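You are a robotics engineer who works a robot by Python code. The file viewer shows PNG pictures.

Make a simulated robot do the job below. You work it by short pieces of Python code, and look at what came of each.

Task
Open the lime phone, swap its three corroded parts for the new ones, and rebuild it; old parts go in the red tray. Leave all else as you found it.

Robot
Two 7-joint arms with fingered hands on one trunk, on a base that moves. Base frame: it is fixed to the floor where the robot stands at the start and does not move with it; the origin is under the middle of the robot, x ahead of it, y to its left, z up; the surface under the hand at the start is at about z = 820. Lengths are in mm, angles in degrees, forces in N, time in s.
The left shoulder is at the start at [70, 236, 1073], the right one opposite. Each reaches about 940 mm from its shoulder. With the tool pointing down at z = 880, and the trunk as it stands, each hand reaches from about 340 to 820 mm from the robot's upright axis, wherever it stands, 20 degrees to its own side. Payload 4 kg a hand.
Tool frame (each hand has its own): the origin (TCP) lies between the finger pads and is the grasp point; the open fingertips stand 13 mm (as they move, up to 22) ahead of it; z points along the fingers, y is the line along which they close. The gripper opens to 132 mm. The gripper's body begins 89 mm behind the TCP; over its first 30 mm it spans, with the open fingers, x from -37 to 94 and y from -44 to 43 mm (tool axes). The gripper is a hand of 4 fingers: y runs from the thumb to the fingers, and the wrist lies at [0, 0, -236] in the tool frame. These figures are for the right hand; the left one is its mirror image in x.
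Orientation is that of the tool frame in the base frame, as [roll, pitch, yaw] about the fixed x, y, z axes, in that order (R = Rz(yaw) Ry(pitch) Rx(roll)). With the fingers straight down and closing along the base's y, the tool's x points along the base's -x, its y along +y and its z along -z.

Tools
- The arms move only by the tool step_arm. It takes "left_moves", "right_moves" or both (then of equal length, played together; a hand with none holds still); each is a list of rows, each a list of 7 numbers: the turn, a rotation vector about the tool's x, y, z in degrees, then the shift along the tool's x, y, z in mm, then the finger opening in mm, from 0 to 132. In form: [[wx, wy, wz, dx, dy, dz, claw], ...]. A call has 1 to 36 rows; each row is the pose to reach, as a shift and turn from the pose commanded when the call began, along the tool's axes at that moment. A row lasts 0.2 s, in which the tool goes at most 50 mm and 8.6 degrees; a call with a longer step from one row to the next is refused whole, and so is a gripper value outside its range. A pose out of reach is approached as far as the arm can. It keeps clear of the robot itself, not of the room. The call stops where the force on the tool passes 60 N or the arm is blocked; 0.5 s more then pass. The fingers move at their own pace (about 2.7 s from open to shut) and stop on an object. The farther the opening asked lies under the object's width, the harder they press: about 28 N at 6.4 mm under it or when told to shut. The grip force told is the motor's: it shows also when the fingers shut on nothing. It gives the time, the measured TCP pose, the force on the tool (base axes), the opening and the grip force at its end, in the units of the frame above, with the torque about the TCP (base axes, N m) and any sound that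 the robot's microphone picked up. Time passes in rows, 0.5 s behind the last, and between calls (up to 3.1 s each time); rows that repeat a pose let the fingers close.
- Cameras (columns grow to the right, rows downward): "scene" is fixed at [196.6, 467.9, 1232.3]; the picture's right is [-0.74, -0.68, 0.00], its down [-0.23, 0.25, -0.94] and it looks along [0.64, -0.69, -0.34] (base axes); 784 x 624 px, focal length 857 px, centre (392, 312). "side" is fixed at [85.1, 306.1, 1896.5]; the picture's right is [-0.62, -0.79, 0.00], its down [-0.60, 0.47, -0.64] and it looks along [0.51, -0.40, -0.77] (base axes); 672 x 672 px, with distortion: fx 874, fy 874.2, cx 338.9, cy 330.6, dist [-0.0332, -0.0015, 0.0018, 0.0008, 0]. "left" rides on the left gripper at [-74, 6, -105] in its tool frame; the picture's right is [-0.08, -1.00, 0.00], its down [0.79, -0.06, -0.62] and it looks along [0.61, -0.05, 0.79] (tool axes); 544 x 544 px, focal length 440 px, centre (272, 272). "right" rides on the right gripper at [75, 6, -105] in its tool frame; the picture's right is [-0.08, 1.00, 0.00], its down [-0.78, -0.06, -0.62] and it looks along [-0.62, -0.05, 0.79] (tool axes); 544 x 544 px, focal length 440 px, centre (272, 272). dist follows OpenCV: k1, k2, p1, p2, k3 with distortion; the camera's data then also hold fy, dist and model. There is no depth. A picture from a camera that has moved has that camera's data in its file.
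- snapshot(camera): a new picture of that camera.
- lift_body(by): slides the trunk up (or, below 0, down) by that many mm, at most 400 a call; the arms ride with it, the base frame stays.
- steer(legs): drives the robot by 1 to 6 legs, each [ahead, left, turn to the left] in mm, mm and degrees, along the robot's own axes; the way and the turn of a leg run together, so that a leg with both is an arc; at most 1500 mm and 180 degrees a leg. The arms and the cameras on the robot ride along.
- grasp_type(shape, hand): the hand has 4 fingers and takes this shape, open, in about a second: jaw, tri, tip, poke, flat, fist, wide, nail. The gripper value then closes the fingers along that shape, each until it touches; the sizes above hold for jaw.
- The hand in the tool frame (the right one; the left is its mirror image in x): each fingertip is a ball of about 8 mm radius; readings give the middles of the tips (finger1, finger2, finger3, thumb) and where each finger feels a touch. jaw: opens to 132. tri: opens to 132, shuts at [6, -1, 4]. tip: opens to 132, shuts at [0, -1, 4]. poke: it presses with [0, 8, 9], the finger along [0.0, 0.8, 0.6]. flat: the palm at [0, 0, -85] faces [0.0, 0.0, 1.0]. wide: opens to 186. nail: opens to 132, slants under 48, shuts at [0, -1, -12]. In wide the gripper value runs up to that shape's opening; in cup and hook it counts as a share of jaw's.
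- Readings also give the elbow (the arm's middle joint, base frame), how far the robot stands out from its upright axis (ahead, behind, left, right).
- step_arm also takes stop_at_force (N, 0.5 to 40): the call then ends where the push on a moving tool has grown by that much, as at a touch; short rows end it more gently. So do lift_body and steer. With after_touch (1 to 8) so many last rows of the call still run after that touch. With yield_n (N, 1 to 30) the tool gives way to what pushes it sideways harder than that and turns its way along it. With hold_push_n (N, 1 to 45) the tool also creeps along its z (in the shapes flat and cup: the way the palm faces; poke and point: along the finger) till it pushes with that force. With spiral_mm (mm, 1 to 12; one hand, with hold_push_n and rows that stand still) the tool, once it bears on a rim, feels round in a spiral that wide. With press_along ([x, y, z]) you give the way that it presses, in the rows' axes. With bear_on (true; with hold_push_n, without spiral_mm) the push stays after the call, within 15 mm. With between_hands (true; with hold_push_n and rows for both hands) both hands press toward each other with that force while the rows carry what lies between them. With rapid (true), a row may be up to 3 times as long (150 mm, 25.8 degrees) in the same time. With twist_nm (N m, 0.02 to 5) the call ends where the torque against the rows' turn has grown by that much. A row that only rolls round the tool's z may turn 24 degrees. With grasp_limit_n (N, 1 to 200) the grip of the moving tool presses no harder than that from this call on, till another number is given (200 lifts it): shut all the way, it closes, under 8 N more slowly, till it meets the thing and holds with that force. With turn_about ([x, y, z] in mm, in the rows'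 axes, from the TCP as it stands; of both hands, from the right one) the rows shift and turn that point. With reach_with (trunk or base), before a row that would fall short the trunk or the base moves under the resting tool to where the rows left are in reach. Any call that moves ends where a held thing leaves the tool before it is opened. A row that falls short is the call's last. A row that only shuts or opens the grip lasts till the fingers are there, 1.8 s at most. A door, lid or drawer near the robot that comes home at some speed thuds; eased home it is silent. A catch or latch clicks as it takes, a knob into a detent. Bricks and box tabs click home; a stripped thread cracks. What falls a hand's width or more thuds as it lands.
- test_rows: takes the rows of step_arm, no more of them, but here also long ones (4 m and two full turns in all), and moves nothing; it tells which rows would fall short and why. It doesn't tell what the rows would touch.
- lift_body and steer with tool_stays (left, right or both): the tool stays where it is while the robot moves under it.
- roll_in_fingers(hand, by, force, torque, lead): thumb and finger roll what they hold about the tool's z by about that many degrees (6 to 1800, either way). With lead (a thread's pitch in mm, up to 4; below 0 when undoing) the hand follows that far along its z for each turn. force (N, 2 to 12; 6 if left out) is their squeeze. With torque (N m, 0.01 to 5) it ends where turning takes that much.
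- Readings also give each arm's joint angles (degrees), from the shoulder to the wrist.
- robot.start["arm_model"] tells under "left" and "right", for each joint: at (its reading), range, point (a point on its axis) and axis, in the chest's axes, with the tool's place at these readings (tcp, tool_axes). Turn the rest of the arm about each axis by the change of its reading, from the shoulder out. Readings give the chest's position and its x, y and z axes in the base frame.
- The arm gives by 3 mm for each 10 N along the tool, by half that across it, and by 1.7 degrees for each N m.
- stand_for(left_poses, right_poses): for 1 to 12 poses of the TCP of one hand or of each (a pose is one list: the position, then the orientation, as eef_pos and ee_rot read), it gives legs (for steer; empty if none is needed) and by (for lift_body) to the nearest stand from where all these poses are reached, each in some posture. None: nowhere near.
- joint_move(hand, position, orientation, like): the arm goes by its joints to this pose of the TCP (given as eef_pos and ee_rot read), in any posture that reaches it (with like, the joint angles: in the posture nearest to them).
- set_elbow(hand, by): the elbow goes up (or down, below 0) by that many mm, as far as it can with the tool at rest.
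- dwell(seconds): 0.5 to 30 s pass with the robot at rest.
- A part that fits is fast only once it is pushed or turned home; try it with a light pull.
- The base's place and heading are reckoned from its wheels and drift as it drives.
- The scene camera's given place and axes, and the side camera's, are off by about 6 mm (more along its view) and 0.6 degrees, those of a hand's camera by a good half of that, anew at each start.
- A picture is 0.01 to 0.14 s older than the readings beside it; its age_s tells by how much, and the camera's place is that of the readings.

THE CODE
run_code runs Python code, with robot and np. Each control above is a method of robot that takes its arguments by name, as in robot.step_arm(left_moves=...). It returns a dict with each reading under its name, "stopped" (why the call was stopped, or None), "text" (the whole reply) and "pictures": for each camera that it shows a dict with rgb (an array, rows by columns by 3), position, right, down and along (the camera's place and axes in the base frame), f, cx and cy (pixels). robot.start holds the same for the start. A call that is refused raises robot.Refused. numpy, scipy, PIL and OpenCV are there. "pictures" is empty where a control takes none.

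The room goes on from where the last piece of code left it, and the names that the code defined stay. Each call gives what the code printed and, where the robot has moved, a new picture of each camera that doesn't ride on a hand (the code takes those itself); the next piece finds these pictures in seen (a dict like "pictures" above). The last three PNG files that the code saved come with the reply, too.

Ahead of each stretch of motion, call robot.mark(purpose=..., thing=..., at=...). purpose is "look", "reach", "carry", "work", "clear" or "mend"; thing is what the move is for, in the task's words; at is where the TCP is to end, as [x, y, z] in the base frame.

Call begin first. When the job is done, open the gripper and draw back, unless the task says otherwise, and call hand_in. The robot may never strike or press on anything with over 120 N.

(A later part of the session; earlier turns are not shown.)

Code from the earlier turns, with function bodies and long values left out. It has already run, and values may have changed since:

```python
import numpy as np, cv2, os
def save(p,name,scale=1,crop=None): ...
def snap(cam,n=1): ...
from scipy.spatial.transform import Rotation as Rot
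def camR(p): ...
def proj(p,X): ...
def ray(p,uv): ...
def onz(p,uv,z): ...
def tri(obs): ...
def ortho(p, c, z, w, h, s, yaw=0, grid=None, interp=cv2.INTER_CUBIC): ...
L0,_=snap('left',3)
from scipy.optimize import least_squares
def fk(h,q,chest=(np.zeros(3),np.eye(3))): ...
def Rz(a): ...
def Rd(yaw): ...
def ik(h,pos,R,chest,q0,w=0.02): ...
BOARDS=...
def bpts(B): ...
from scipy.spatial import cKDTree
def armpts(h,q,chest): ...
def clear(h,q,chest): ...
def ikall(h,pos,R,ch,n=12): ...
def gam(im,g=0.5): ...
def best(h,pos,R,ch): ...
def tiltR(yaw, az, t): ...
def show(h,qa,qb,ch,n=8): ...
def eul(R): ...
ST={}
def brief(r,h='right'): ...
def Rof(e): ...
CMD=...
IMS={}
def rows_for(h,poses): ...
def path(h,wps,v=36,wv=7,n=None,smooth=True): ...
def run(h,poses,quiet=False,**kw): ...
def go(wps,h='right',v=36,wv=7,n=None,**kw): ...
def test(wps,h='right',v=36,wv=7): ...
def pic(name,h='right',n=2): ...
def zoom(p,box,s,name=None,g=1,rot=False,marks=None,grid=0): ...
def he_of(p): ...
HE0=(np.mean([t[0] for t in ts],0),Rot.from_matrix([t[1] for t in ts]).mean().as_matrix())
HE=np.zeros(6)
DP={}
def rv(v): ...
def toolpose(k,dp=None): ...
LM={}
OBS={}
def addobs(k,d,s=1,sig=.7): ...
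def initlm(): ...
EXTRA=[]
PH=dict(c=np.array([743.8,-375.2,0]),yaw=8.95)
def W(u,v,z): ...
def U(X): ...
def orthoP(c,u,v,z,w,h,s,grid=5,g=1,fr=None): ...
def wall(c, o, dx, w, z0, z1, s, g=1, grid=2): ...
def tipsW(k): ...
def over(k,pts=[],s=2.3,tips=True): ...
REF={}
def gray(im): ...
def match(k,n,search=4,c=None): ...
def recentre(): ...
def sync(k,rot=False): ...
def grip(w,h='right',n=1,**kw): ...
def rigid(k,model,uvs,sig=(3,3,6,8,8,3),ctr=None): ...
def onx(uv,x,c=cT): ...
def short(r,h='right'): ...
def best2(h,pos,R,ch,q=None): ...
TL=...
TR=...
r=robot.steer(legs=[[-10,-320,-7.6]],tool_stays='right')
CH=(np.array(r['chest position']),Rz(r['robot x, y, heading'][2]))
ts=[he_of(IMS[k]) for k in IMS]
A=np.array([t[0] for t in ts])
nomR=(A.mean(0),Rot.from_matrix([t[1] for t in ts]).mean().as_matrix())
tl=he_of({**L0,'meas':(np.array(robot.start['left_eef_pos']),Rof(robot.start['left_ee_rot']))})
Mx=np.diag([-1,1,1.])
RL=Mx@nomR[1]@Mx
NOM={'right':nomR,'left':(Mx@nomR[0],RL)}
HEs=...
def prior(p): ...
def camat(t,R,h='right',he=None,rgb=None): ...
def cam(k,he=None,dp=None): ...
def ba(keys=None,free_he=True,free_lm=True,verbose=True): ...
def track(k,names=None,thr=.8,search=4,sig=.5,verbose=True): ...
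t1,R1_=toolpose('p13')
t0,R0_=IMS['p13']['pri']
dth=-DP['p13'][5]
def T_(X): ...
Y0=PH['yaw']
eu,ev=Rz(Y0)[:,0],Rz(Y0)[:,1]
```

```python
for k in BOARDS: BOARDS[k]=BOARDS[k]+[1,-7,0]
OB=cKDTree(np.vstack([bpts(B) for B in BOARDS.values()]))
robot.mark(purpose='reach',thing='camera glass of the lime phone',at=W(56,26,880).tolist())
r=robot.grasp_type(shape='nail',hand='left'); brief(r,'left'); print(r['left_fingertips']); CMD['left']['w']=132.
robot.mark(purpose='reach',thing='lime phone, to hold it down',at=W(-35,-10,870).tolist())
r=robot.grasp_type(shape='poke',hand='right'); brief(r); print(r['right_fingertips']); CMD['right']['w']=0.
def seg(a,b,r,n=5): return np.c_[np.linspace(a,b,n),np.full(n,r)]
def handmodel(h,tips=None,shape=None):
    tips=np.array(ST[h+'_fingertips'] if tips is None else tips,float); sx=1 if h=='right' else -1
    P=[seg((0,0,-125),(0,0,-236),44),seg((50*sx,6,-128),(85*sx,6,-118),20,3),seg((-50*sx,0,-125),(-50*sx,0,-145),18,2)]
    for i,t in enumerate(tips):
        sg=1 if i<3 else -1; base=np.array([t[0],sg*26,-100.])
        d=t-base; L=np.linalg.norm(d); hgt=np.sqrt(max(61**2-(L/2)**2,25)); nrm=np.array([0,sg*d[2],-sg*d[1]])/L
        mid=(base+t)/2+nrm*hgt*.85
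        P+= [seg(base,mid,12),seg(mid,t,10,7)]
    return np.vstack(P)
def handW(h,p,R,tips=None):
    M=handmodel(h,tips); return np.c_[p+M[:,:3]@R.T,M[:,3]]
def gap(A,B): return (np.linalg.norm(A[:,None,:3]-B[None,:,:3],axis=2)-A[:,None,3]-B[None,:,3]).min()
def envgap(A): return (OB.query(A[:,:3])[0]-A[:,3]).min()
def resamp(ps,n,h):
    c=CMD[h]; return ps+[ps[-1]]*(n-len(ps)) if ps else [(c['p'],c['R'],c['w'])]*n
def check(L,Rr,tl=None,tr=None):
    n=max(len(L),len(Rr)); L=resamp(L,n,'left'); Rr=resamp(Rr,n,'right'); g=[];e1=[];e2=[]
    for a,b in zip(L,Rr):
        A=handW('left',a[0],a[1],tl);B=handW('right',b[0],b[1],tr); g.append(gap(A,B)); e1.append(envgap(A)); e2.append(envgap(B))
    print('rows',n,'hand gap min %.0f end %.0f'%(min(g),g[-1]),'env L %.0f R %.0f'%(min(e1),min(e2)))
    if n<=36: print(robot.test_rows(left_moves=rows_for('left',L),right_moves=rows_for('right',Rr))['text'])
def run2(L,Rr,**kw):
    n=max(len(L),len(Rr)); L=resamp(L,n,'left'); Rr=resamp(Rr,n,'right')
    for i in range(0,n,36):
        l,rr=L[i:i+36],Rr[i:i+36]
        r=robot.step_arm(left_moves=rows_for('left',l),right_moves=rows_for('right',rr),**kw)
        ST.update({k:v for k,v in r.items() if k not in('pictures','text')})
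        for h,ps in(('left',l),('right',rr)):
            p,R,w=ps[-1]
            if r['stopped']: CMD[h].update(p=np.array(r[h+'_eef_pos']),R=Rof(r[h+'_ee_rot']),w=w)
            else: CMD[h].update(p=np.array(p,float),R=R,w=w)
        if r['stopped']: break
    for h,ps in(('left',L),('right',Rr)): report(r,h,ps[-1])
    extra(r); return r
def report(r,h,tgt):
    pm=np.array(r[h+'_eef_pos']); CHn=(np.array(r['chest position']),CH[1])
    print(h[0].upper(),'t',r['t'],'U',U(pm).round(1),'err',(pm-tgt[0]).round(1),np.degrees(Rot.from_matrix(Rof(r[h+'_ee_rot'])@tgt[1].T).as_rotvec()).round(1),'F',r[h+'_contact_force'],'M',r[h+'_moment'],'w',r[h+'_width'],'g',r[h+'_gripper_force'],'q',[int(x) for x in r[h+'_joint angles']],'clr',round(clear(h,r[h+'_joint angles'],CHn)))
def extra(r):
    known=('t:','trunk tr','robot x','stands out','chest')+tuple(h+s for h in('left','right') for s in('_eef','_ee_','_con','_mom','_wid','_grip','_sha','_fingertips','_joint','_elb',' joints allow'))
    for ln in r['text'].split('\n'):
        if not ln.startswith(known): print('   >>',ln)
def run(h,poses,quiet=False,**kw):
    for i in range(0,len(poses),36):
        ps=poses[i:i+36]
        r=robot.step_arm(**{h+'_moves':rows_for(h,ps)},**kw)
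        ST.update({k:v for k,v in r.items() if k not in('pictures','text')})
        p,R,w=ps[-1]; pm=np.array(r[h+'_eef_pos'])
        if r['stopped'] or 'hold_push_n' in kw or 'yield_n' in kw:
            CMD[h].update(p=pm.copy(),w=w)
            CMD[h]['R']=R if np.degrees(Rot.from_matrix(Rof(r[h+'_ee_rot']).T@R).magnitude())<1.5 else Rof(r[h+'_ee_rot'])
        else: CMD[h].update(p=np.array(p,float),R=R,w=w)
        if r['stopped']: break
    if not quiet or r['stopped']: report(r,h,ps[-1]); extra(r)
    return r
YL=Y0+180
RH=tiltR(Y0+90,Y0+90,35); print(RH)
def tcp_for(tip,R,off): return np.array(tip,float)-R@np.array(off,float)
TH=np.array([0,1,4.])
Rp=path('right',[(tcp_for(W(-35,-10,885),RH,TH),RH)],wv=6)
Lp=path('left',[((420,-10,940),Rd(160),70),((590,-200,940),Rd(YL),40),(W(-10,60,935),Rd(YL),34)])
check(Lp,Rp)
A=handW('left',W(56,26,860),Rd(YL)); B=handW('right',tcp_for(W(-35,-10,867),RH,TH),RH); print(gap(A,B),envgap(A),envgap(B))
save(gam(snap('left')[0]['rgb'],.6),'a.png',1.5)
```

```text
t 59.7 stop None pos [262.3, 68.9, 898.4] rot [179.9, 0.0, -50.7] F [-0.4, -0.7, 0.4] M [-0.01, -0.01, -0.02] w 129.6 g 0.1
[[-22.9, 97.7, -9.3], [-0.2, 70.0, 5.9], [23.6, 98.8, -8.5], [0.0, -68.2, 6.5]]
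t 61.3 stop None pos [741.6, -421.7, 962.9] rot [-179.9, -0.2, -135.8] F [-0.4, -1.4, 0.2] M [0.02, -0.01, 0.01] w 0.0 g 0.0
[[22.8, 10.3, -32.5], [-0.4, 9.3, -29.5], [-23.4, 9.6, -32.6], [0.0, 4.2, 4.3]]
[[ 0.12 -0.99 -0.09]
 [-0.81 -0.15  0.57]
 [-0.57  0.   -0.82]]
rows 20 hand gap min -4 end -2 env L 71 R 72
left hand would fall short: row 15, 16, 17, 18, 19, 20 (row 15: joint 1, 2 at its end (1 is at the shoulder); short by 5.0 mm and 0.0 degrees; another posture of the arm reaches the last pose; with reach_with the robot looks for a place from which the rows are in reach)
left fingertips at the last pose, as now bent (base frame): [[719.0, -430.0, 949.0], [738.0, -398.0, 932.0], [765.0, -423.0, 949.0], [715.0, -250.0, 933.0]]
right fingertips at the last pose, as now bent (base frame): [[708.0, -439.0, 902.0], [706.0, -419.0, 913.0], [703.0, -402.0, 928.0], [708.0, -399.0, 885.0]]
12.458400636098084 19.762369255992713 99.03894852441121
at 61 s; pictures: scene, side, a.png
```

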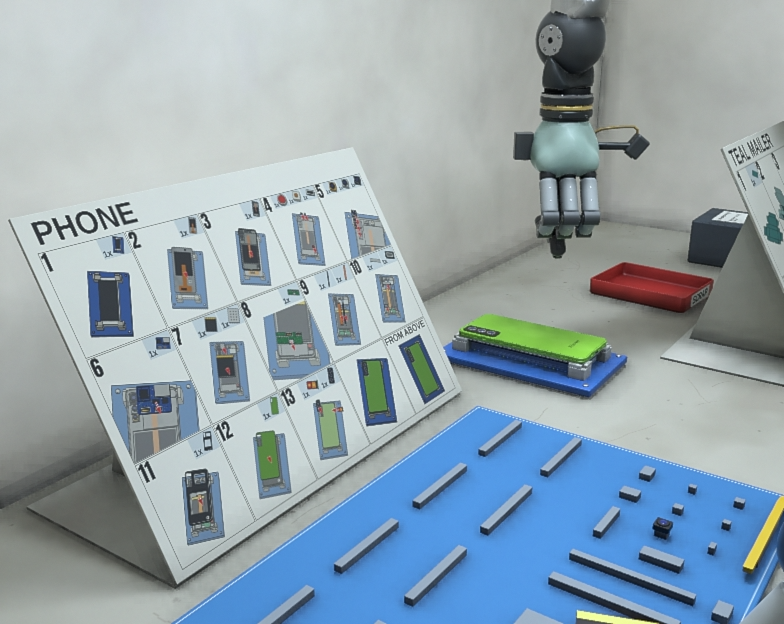

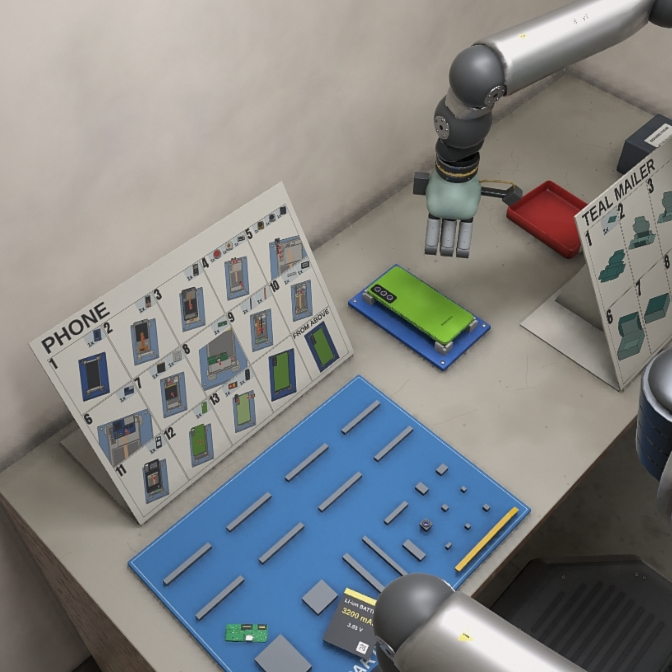

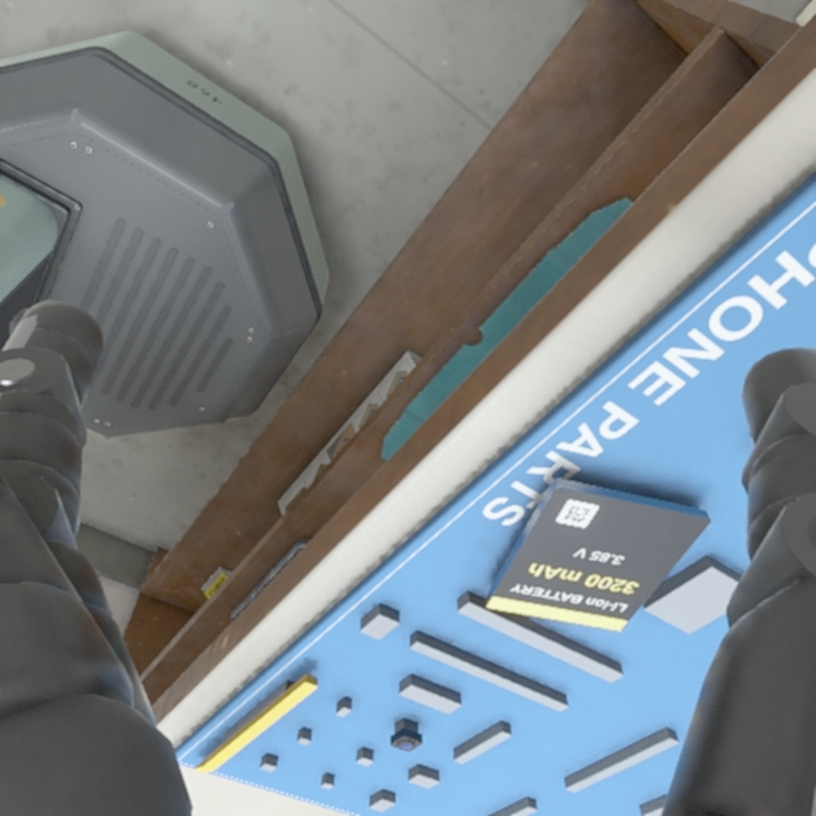

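```python
CH=(np.array([200.5,-470,1267.5]),Rz(9.2))
tgt=np.array([560,-160,960.])
ql,e=best2('left',tgt,Rd(YL),CH); print(ql.round(),e)
show('left',ST['left_joint angles'],ql,CH,9)
for t in [W(56,26,860),W(-10,60,935)]: print(best2('left',t,Rd(YL),CH))
```

```text
[ 102.   55. -104.  129.  -83.    3.   73.] 0.001051985629575619
  tcp [262.  67. 900.] z [ 0. -0. -1.] elb [  -3.   33. 1306.] wr [ 261.   67. 1136.]
  tcp [316.  46. 894.] z [ 0.02 -0.05 -1.  ] elb [  39.   67. 1287.] wr [ 311.   58. 1130.]
  tcp [366.  20. 893.] z [ 0.03 -0.09 -1.  ] elb [  86.   93. 1272.] wr [ 359.   42. 1128.]
  tcp [412.  -8. 897.] z [ 0.03 -0.12 -0.99] elb [ 139.  112. 1264.] wr [ 405.   20. 1132.]
  tcp [452. -37. 905.] z [ 0.02 -0.13 -0.99] elb [ 194.  122. 1261.] wr [ 447.   -7. 1139.]
  tcp [487. -68. 916.] z [ 0.01 -0.12 -0.99] elb [ 250.  123. 1265.] wr [ 484.  -40. 1151.]
  tcp [516. -99. 930.] z [ 0.  -0.1 -1. ] elb [ 305.  115. 1274.] wr [ 516.  -76. 1165.]
  tcp [ 541. -130.  944.] z [-0.   -0.06 -1.  ] elb [ 357.   98. 1289.] wr [ 542. -117. 1180.]
  tcp [ 560. -160.  960.] z [-0.  0. -1.] elb [ 404.   73. 1308.] wr [ 560. -160. 1196.]
(array([  88.66,    1.83, -109.46,   57.25,  -72.87,    9.36,   56.56]), np.float64(0.0007431173555664461))
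(array([  95.21,   16.22, -101.62,   86.5 ,  -80.29,    5.74,   69.77]), np.float64(0.0004363298083069223))
at 61 s; pictures: none, as the robot has not moved
```

```python
robot.mark(purpose='reach',thing='lime phone, to hold it down',at=tcp_for(W(-35,-10,885),RH,TH).tolist())
r=run('right',Rp)
robot.mark(purpose='reach',thing='camera glass of the lime phone',at=tgt.tolist())
r=robot.joint_move(hand='left',position=tgt.tolist(),orientation=eul(Rd(YL)).tolist(),like=ql.tolist()); ST.update({k:v for k,v in r.items() if k not in('pictures','text')})
CMD['left'].update(p=tgt.copy(),R=Rd(YL)); report(r,'left',(tgt,Rd(YL))); print(r['right_eef_pos'],CMD['right']['p'])
pic('l0','left'); pic('p14')
save(zoom(IMS['l0'],(0,0,544,544),2.3,rot=True),'a.png'); save(over('p14',list(LM.values())),'b.png')
```

```text
R t 65.2 U [-35.  -14.2 887.8] err [-0.7 -2.  -0.5] [ 0.2  0.2 -0.3] F [0.3, -0.5, -0.6] M [0.0, 0.01, 0.01] w 0.0 g 0.0 q [92, 35, -116, 101, -32, 11, -21] clr 80
L t 69.1 U [-149.7  248.5  959.7] err [-0.2  0.6 -0.3] [0.1 0.  0.2] F [-0.3, 0.9, 0.6] M [0.02, 0.0, -0.02] w 131.6 g 0.1 q [111, 53, -115, 130, -76, 4, 74] clr 226
[713.4, -401.0, 888.5] [ 713.67 -399.6   888.28]
at 69 s; pictures: scene, side, a.png, b.png
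```

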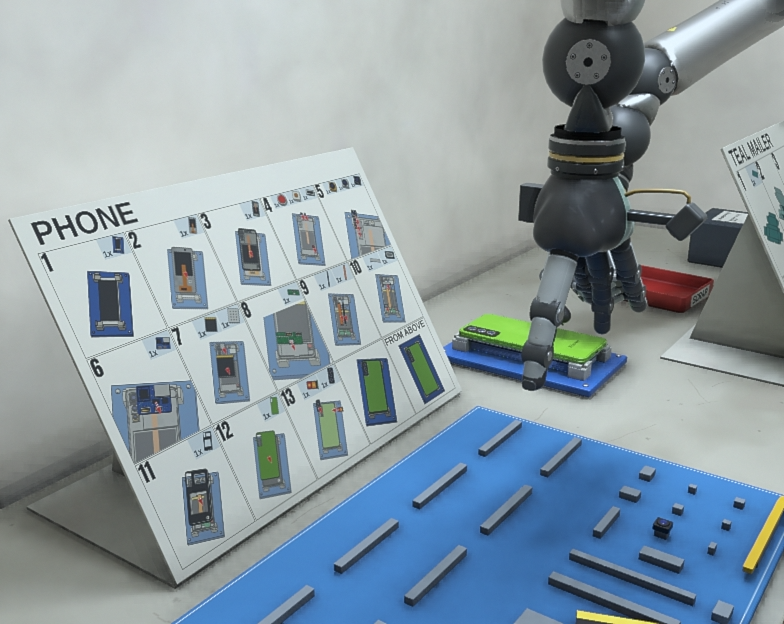

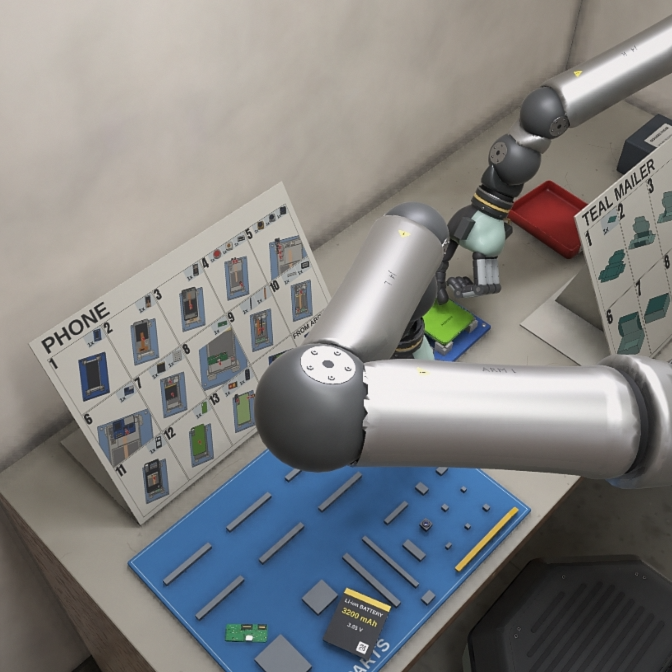

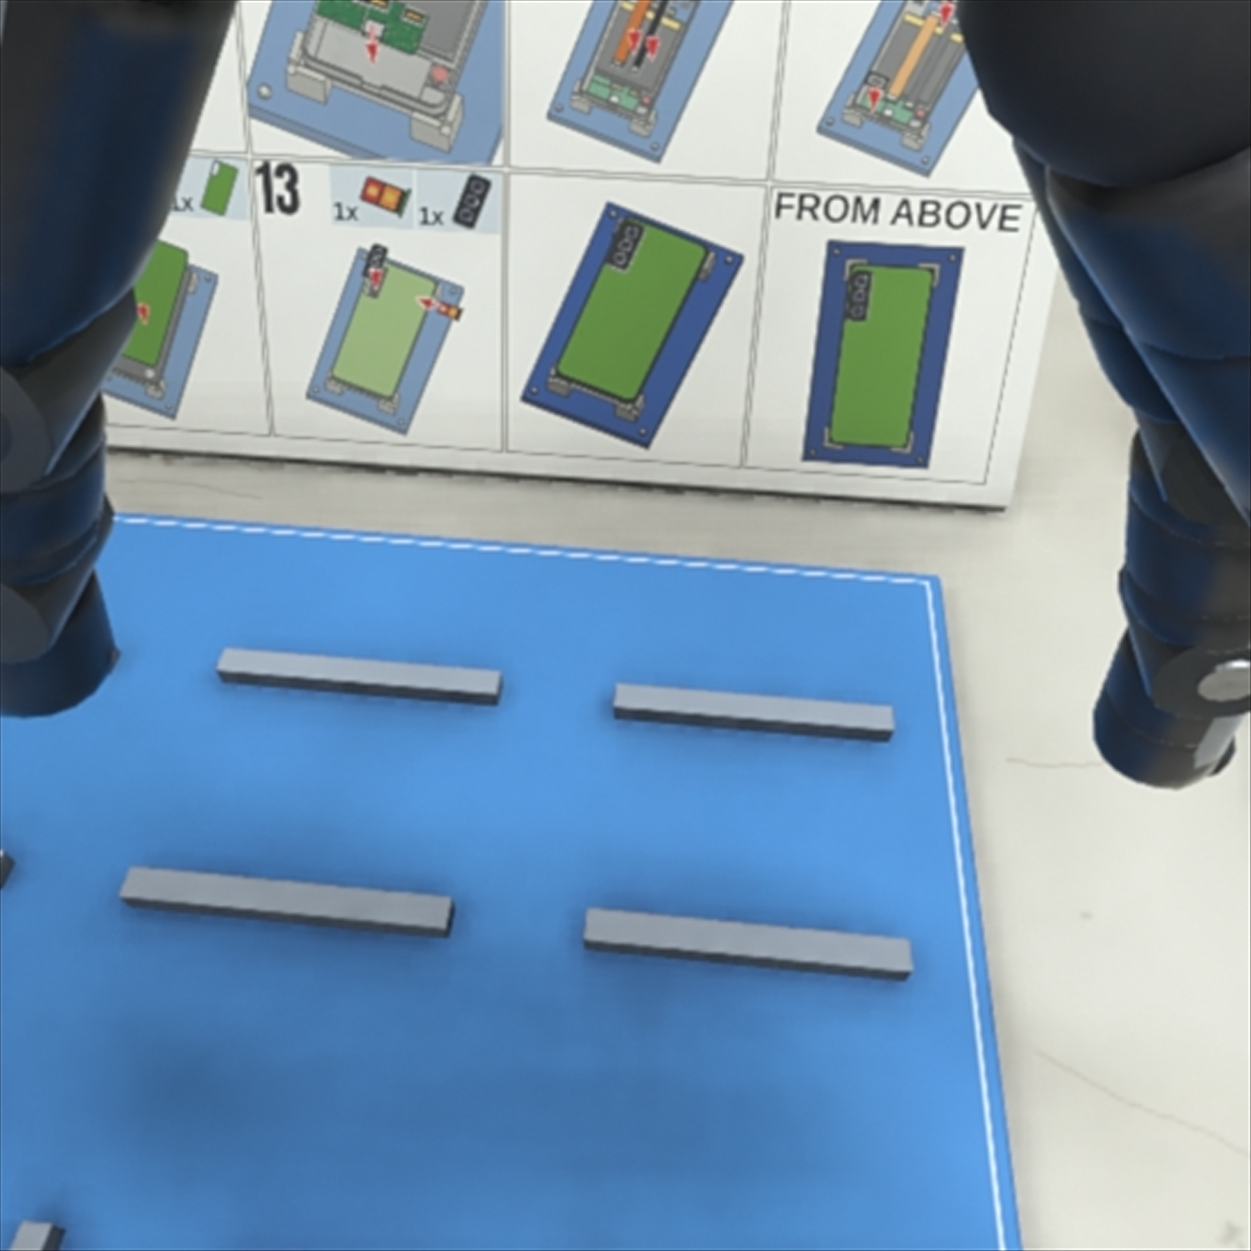

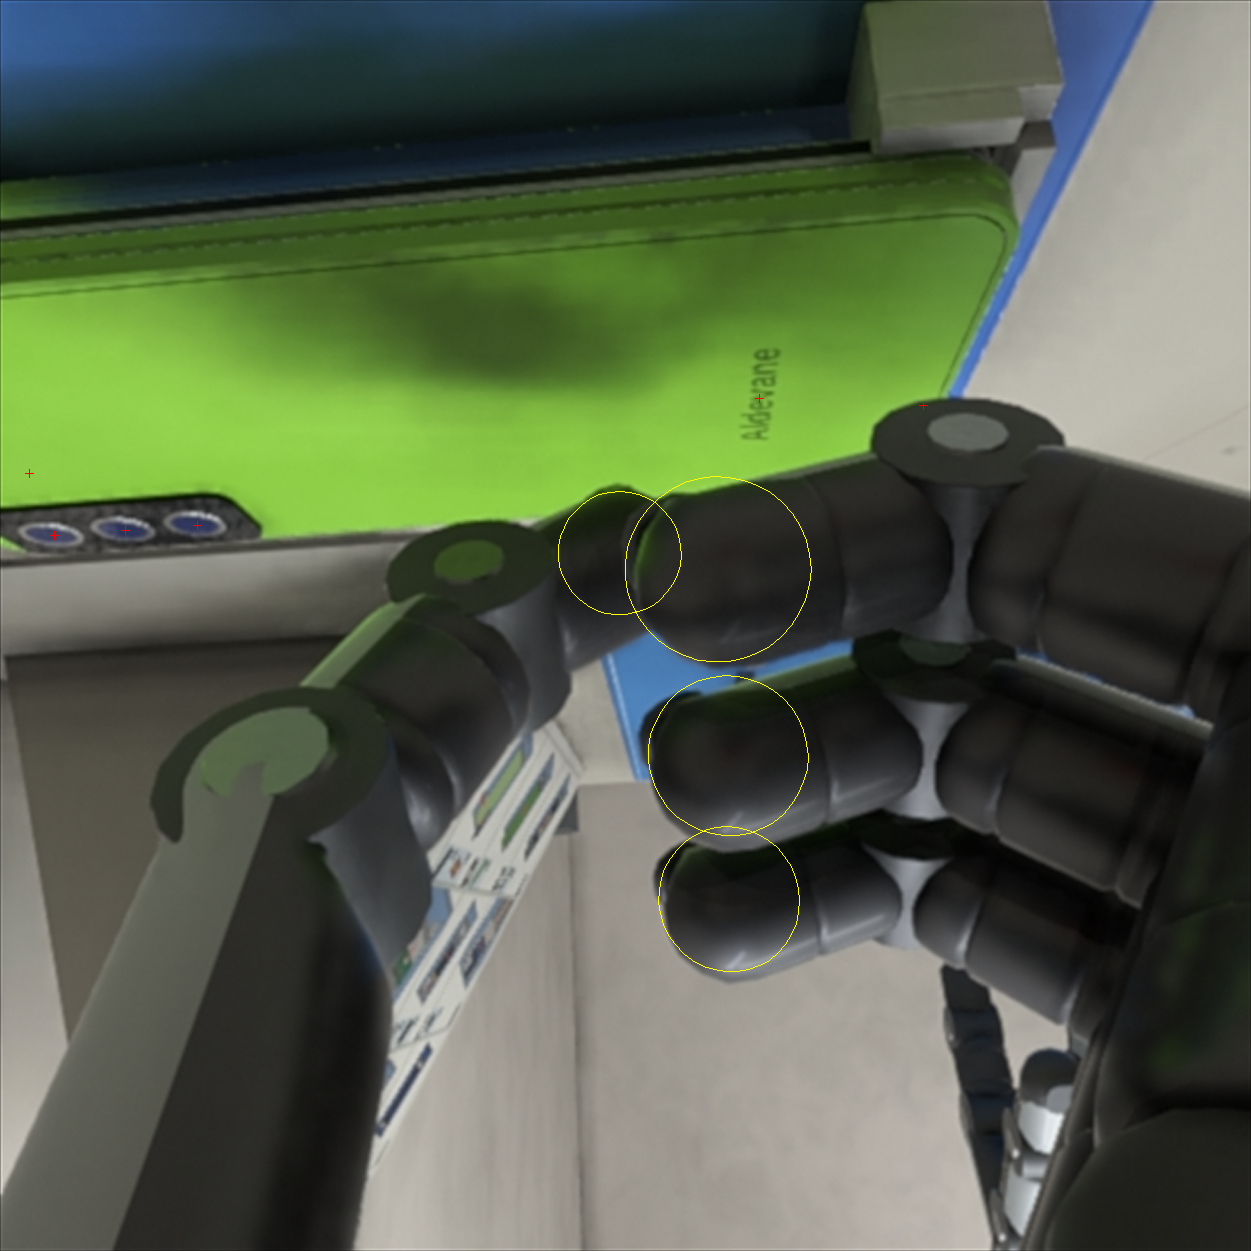

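```python
pic('p14',n=6)
addobs('p14',dict(L1=(51,535),L2=(122,530),L3=(195,524),T=(761,395)),2.3,1.); ba(['p14'],False,False)
save(np.vstack([wall(cam('p14'),W(u,-39,0),eu,60,840,864,24,.6,1) for u in (-5,-60)]),'a.png')
zoom(IMS['p14'],(330,0,470,130),10,'b.png',g=.6,rot=True)
save(np.hstack([zoom(IMS['l0'],(320,400,420,490),8,rot=True),zoom(IMS['l0'],(440,350,510,440),8,rot=True)]),'c.png')
```

```text
p14 [-0.14  0.61  0.    0.    0.04  0.03] n 4 rms px 0.50 []
at 69 s; pictures: a.png, b.png, c.png
```

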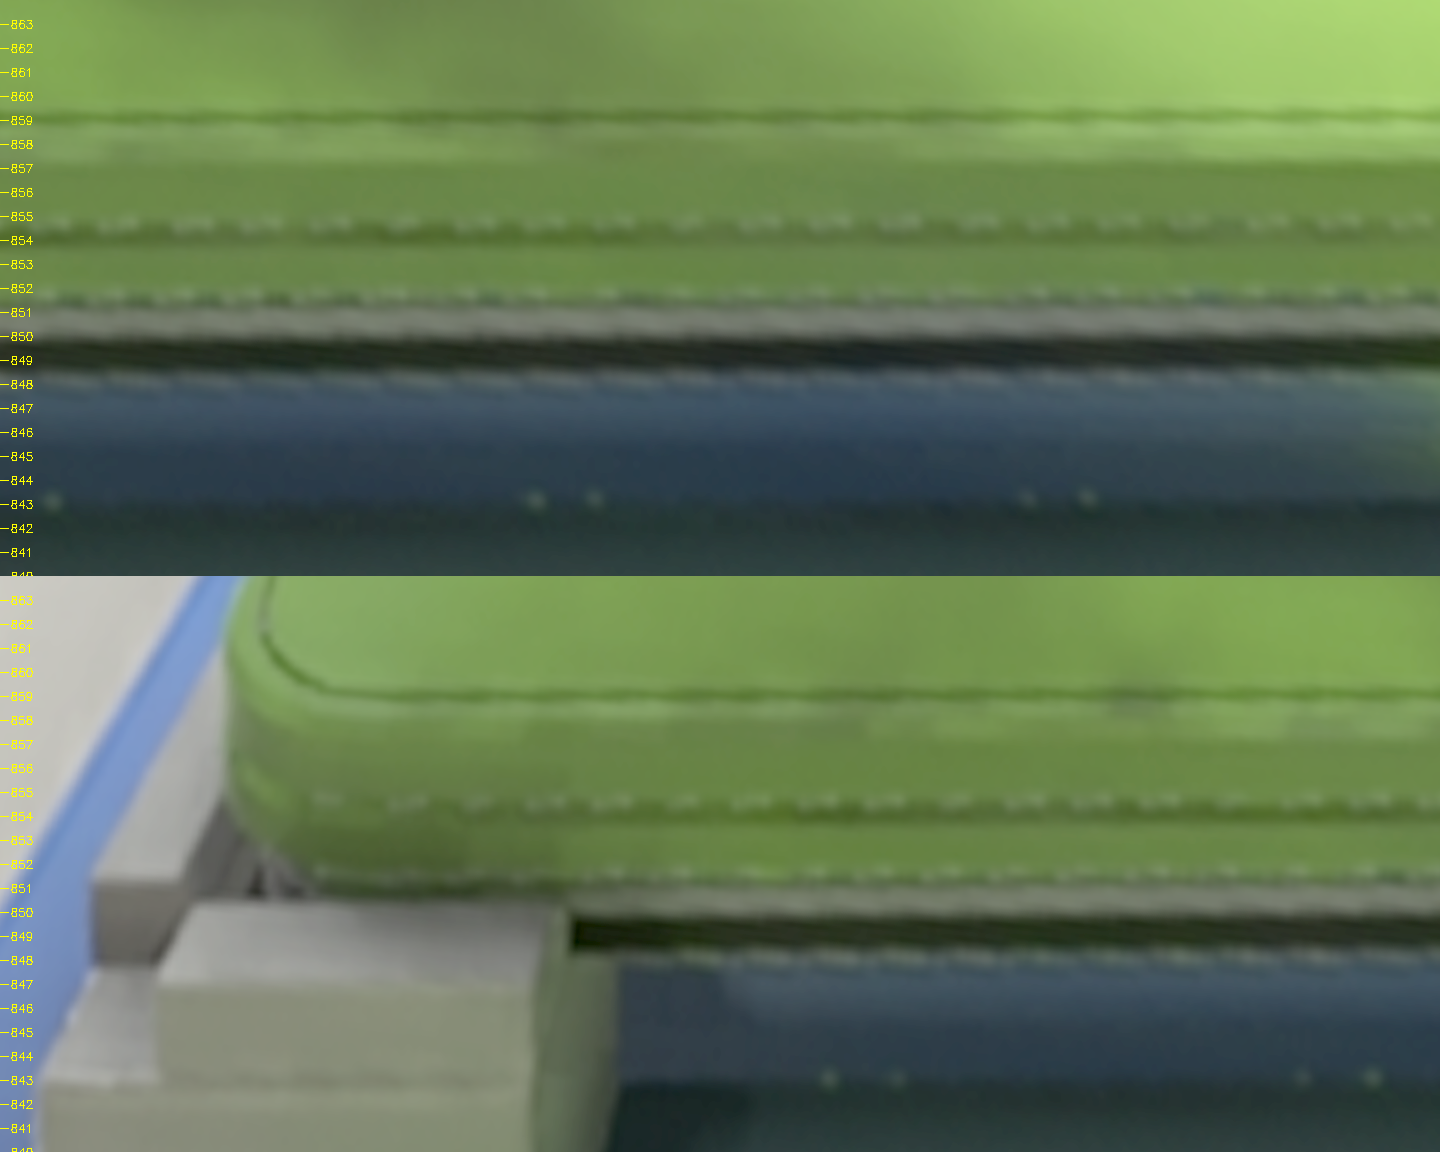

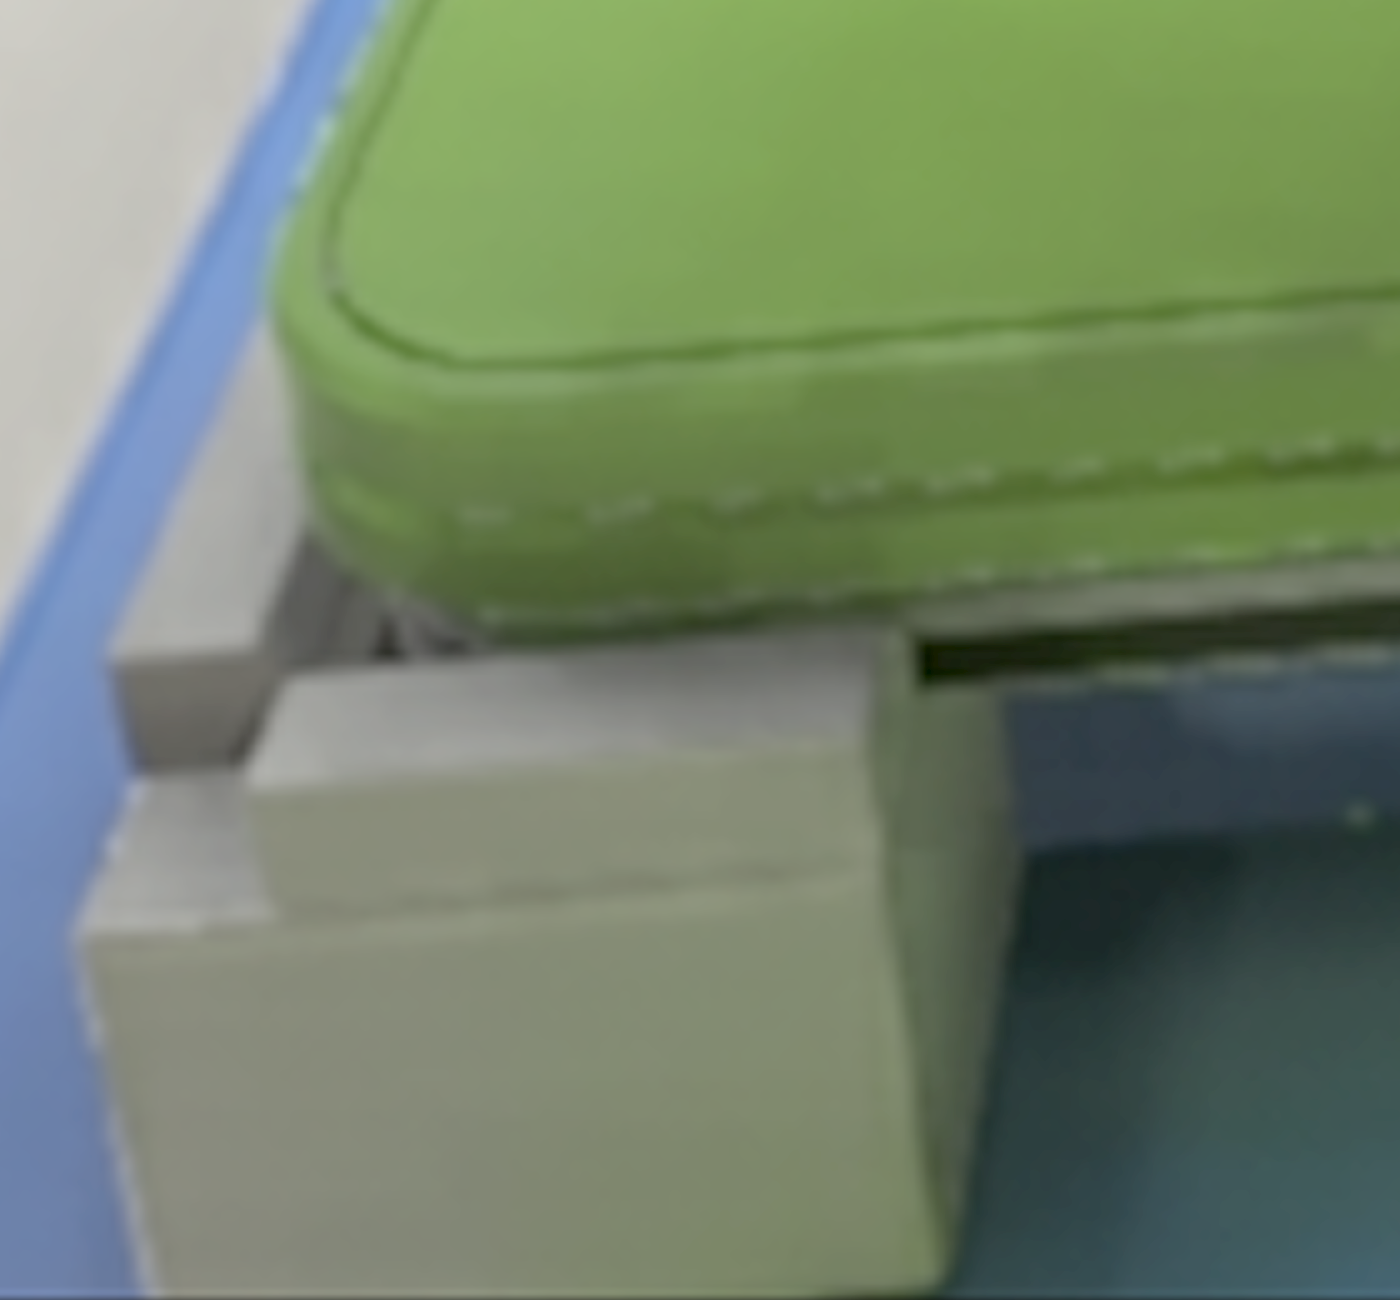

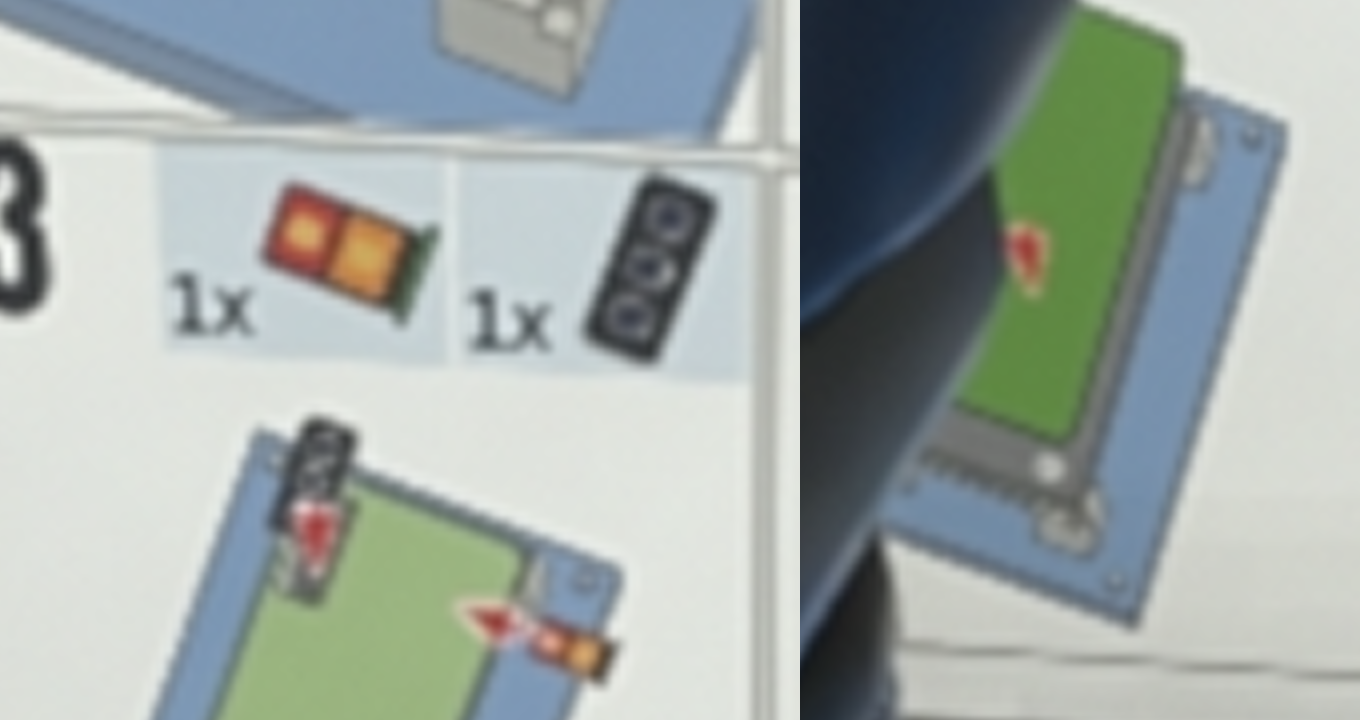

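```python
sync('p14')
Rp=path('right',[(tcp_for(W(-35,-10,871),RH,TH),RH)],n=4)
Lp=path('left',[(W(-40,110,945),Rd(YL),50),(W(20,62,925),Rd(YL),30),(W(45,35,905),Rd(YL),28)],v=30)
tl=np.array(ST['left_fingertips']); tl[1]=[0,22,0]; tl[3]=[0,-22,0]
check(Lp,Rp,tl)
```

```text
sync [-0.47 -0.61 -0.1 ] [ 0.08  0.16 -0.16]
rows 12 hand gap min -12 end 3 env L 47 R 97
every row is in reach
left fingertips at the last pose, as now bent (base frame): [[777.0, -446.0, 917.0], [796.0, -414.0, 900.0], [823.0, -439.0, 917.0], [773.0, -266.0, 901.0]]
right fingertips at the last pose, as now bent (base frame): [[708.0, -439.0, 888.0], [705.0, -421.0, 902.0], [702.0, -402.0, 915.0], [713.0, -398.0, 871.0]]
at 69 s; pictures: scene, side
```

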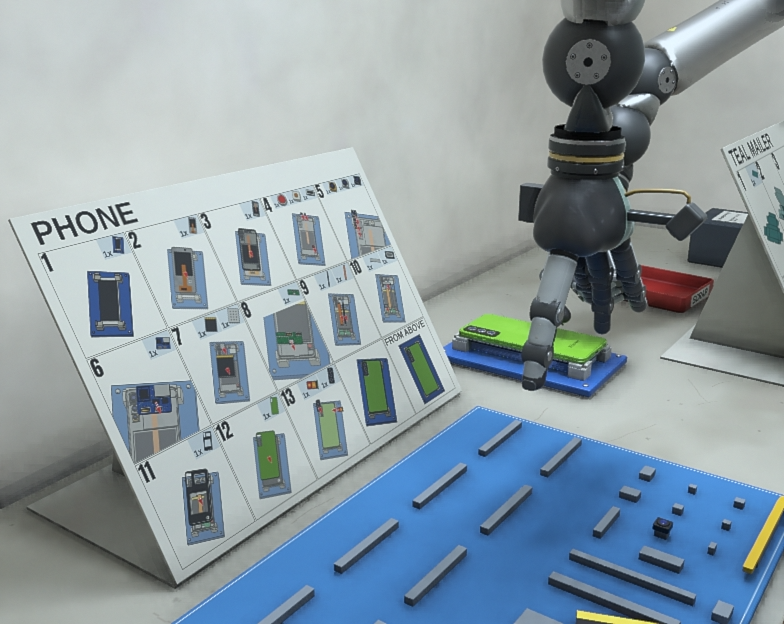

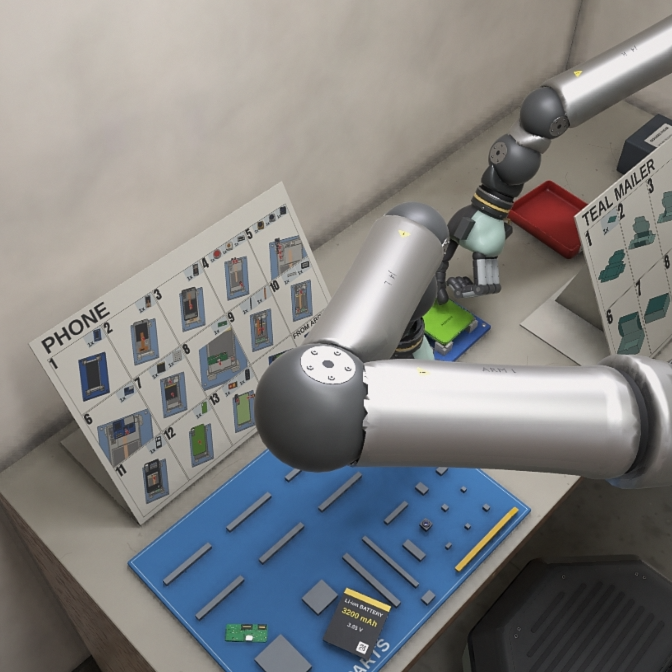

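```python
def check(L,Rr,tl=None,tr=None,rows=False):
    n=max(len(L),len(Rr)); L=resamp(L,n,'left'); Rr=resamp(Rr,n,'right'); g=[];e1=[];e2=[]
    for a,b in zip(L,Rr):
        A=handW('left',a[0],a[1],tl);B=handW('right',b[0],b[1],tr); g.append(gap(A,B)); e1.append(envgap(A)); e2.append(envgap(B))
    print('rows',n,'hand gap min %.0f end %.0f'%(min(g),g[-1]),'env L %.0f R %.0f'%(min(e1),min(e2)))
    ok=min(g)>5 and min(e1)>10 and min(e2)>10
    if rows:
        t=robot.test_rows(left_moves=rows_for('left',L[:36]),right_moves=rows_for('right',Rr[:36]))['text'].split('\n'); t=[x for x in t if 'fingertips' not in x]; print(t); ok=ok and 'every row is in reach' in t[0]
    return ok
Rp=path('right',[(tcp_for(W(-40,-10,871),RH,TH),RH)],n=4)
Lp=path('left',[(W(-40,125,955),Rd(YL),50),(W(42,88,945),Rd(YL),30),(W(56,50,925),Rd(YL),28),(W(57,30,900),Rd(YL),28)],v=30)
if check(Lp,Rp,tl,rows=True):
    robot.mark(purpose='reach',thing='camera glass of the lime phone',at=W(57,30,900).tolist())
    r=run2(Lp,Rp); print(r['left_fingertips'])
    pic('l1','left'); pic('p15')
    save(over('l1',list(LM.values())),'a.png'); save(over('p15',list(LM.values())),'b.png')
```

```text
rows 14 hand gap min 18 end 20 env L 38 R 94
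['every row is in reach']
L t 73.0 U [ 57.8  30.3 900.7] err [0.8 0.4 0.7] [0.2 0.  0.2] F [0.7, -0.3, -0.4] M [0.01, -0.02, 0.01] w 27.2 g 0.1 q [97, 2, -117, 65, -68, 17, 63] clr 69
R t 73.0 U [-38.8 -13.  873.5] err [ 0.3 -0.6 -0.8] [ 0.2  0.3 -0.3] F [-1.1, 0.1, -0.4] M [0.02, 0.01, 0.01] w 0.0 g 0.1 q [90, 34, -116, 101, -32, 9, -22] clr 72
[[-23.4, 97.2, -7.2], [0.0, 23.1, -11.1], [23.1, 96.4, -8.2], [0.6, -23.5, -13.2]]
at 73 s; pictures: scene, side, a.png, b.png
```

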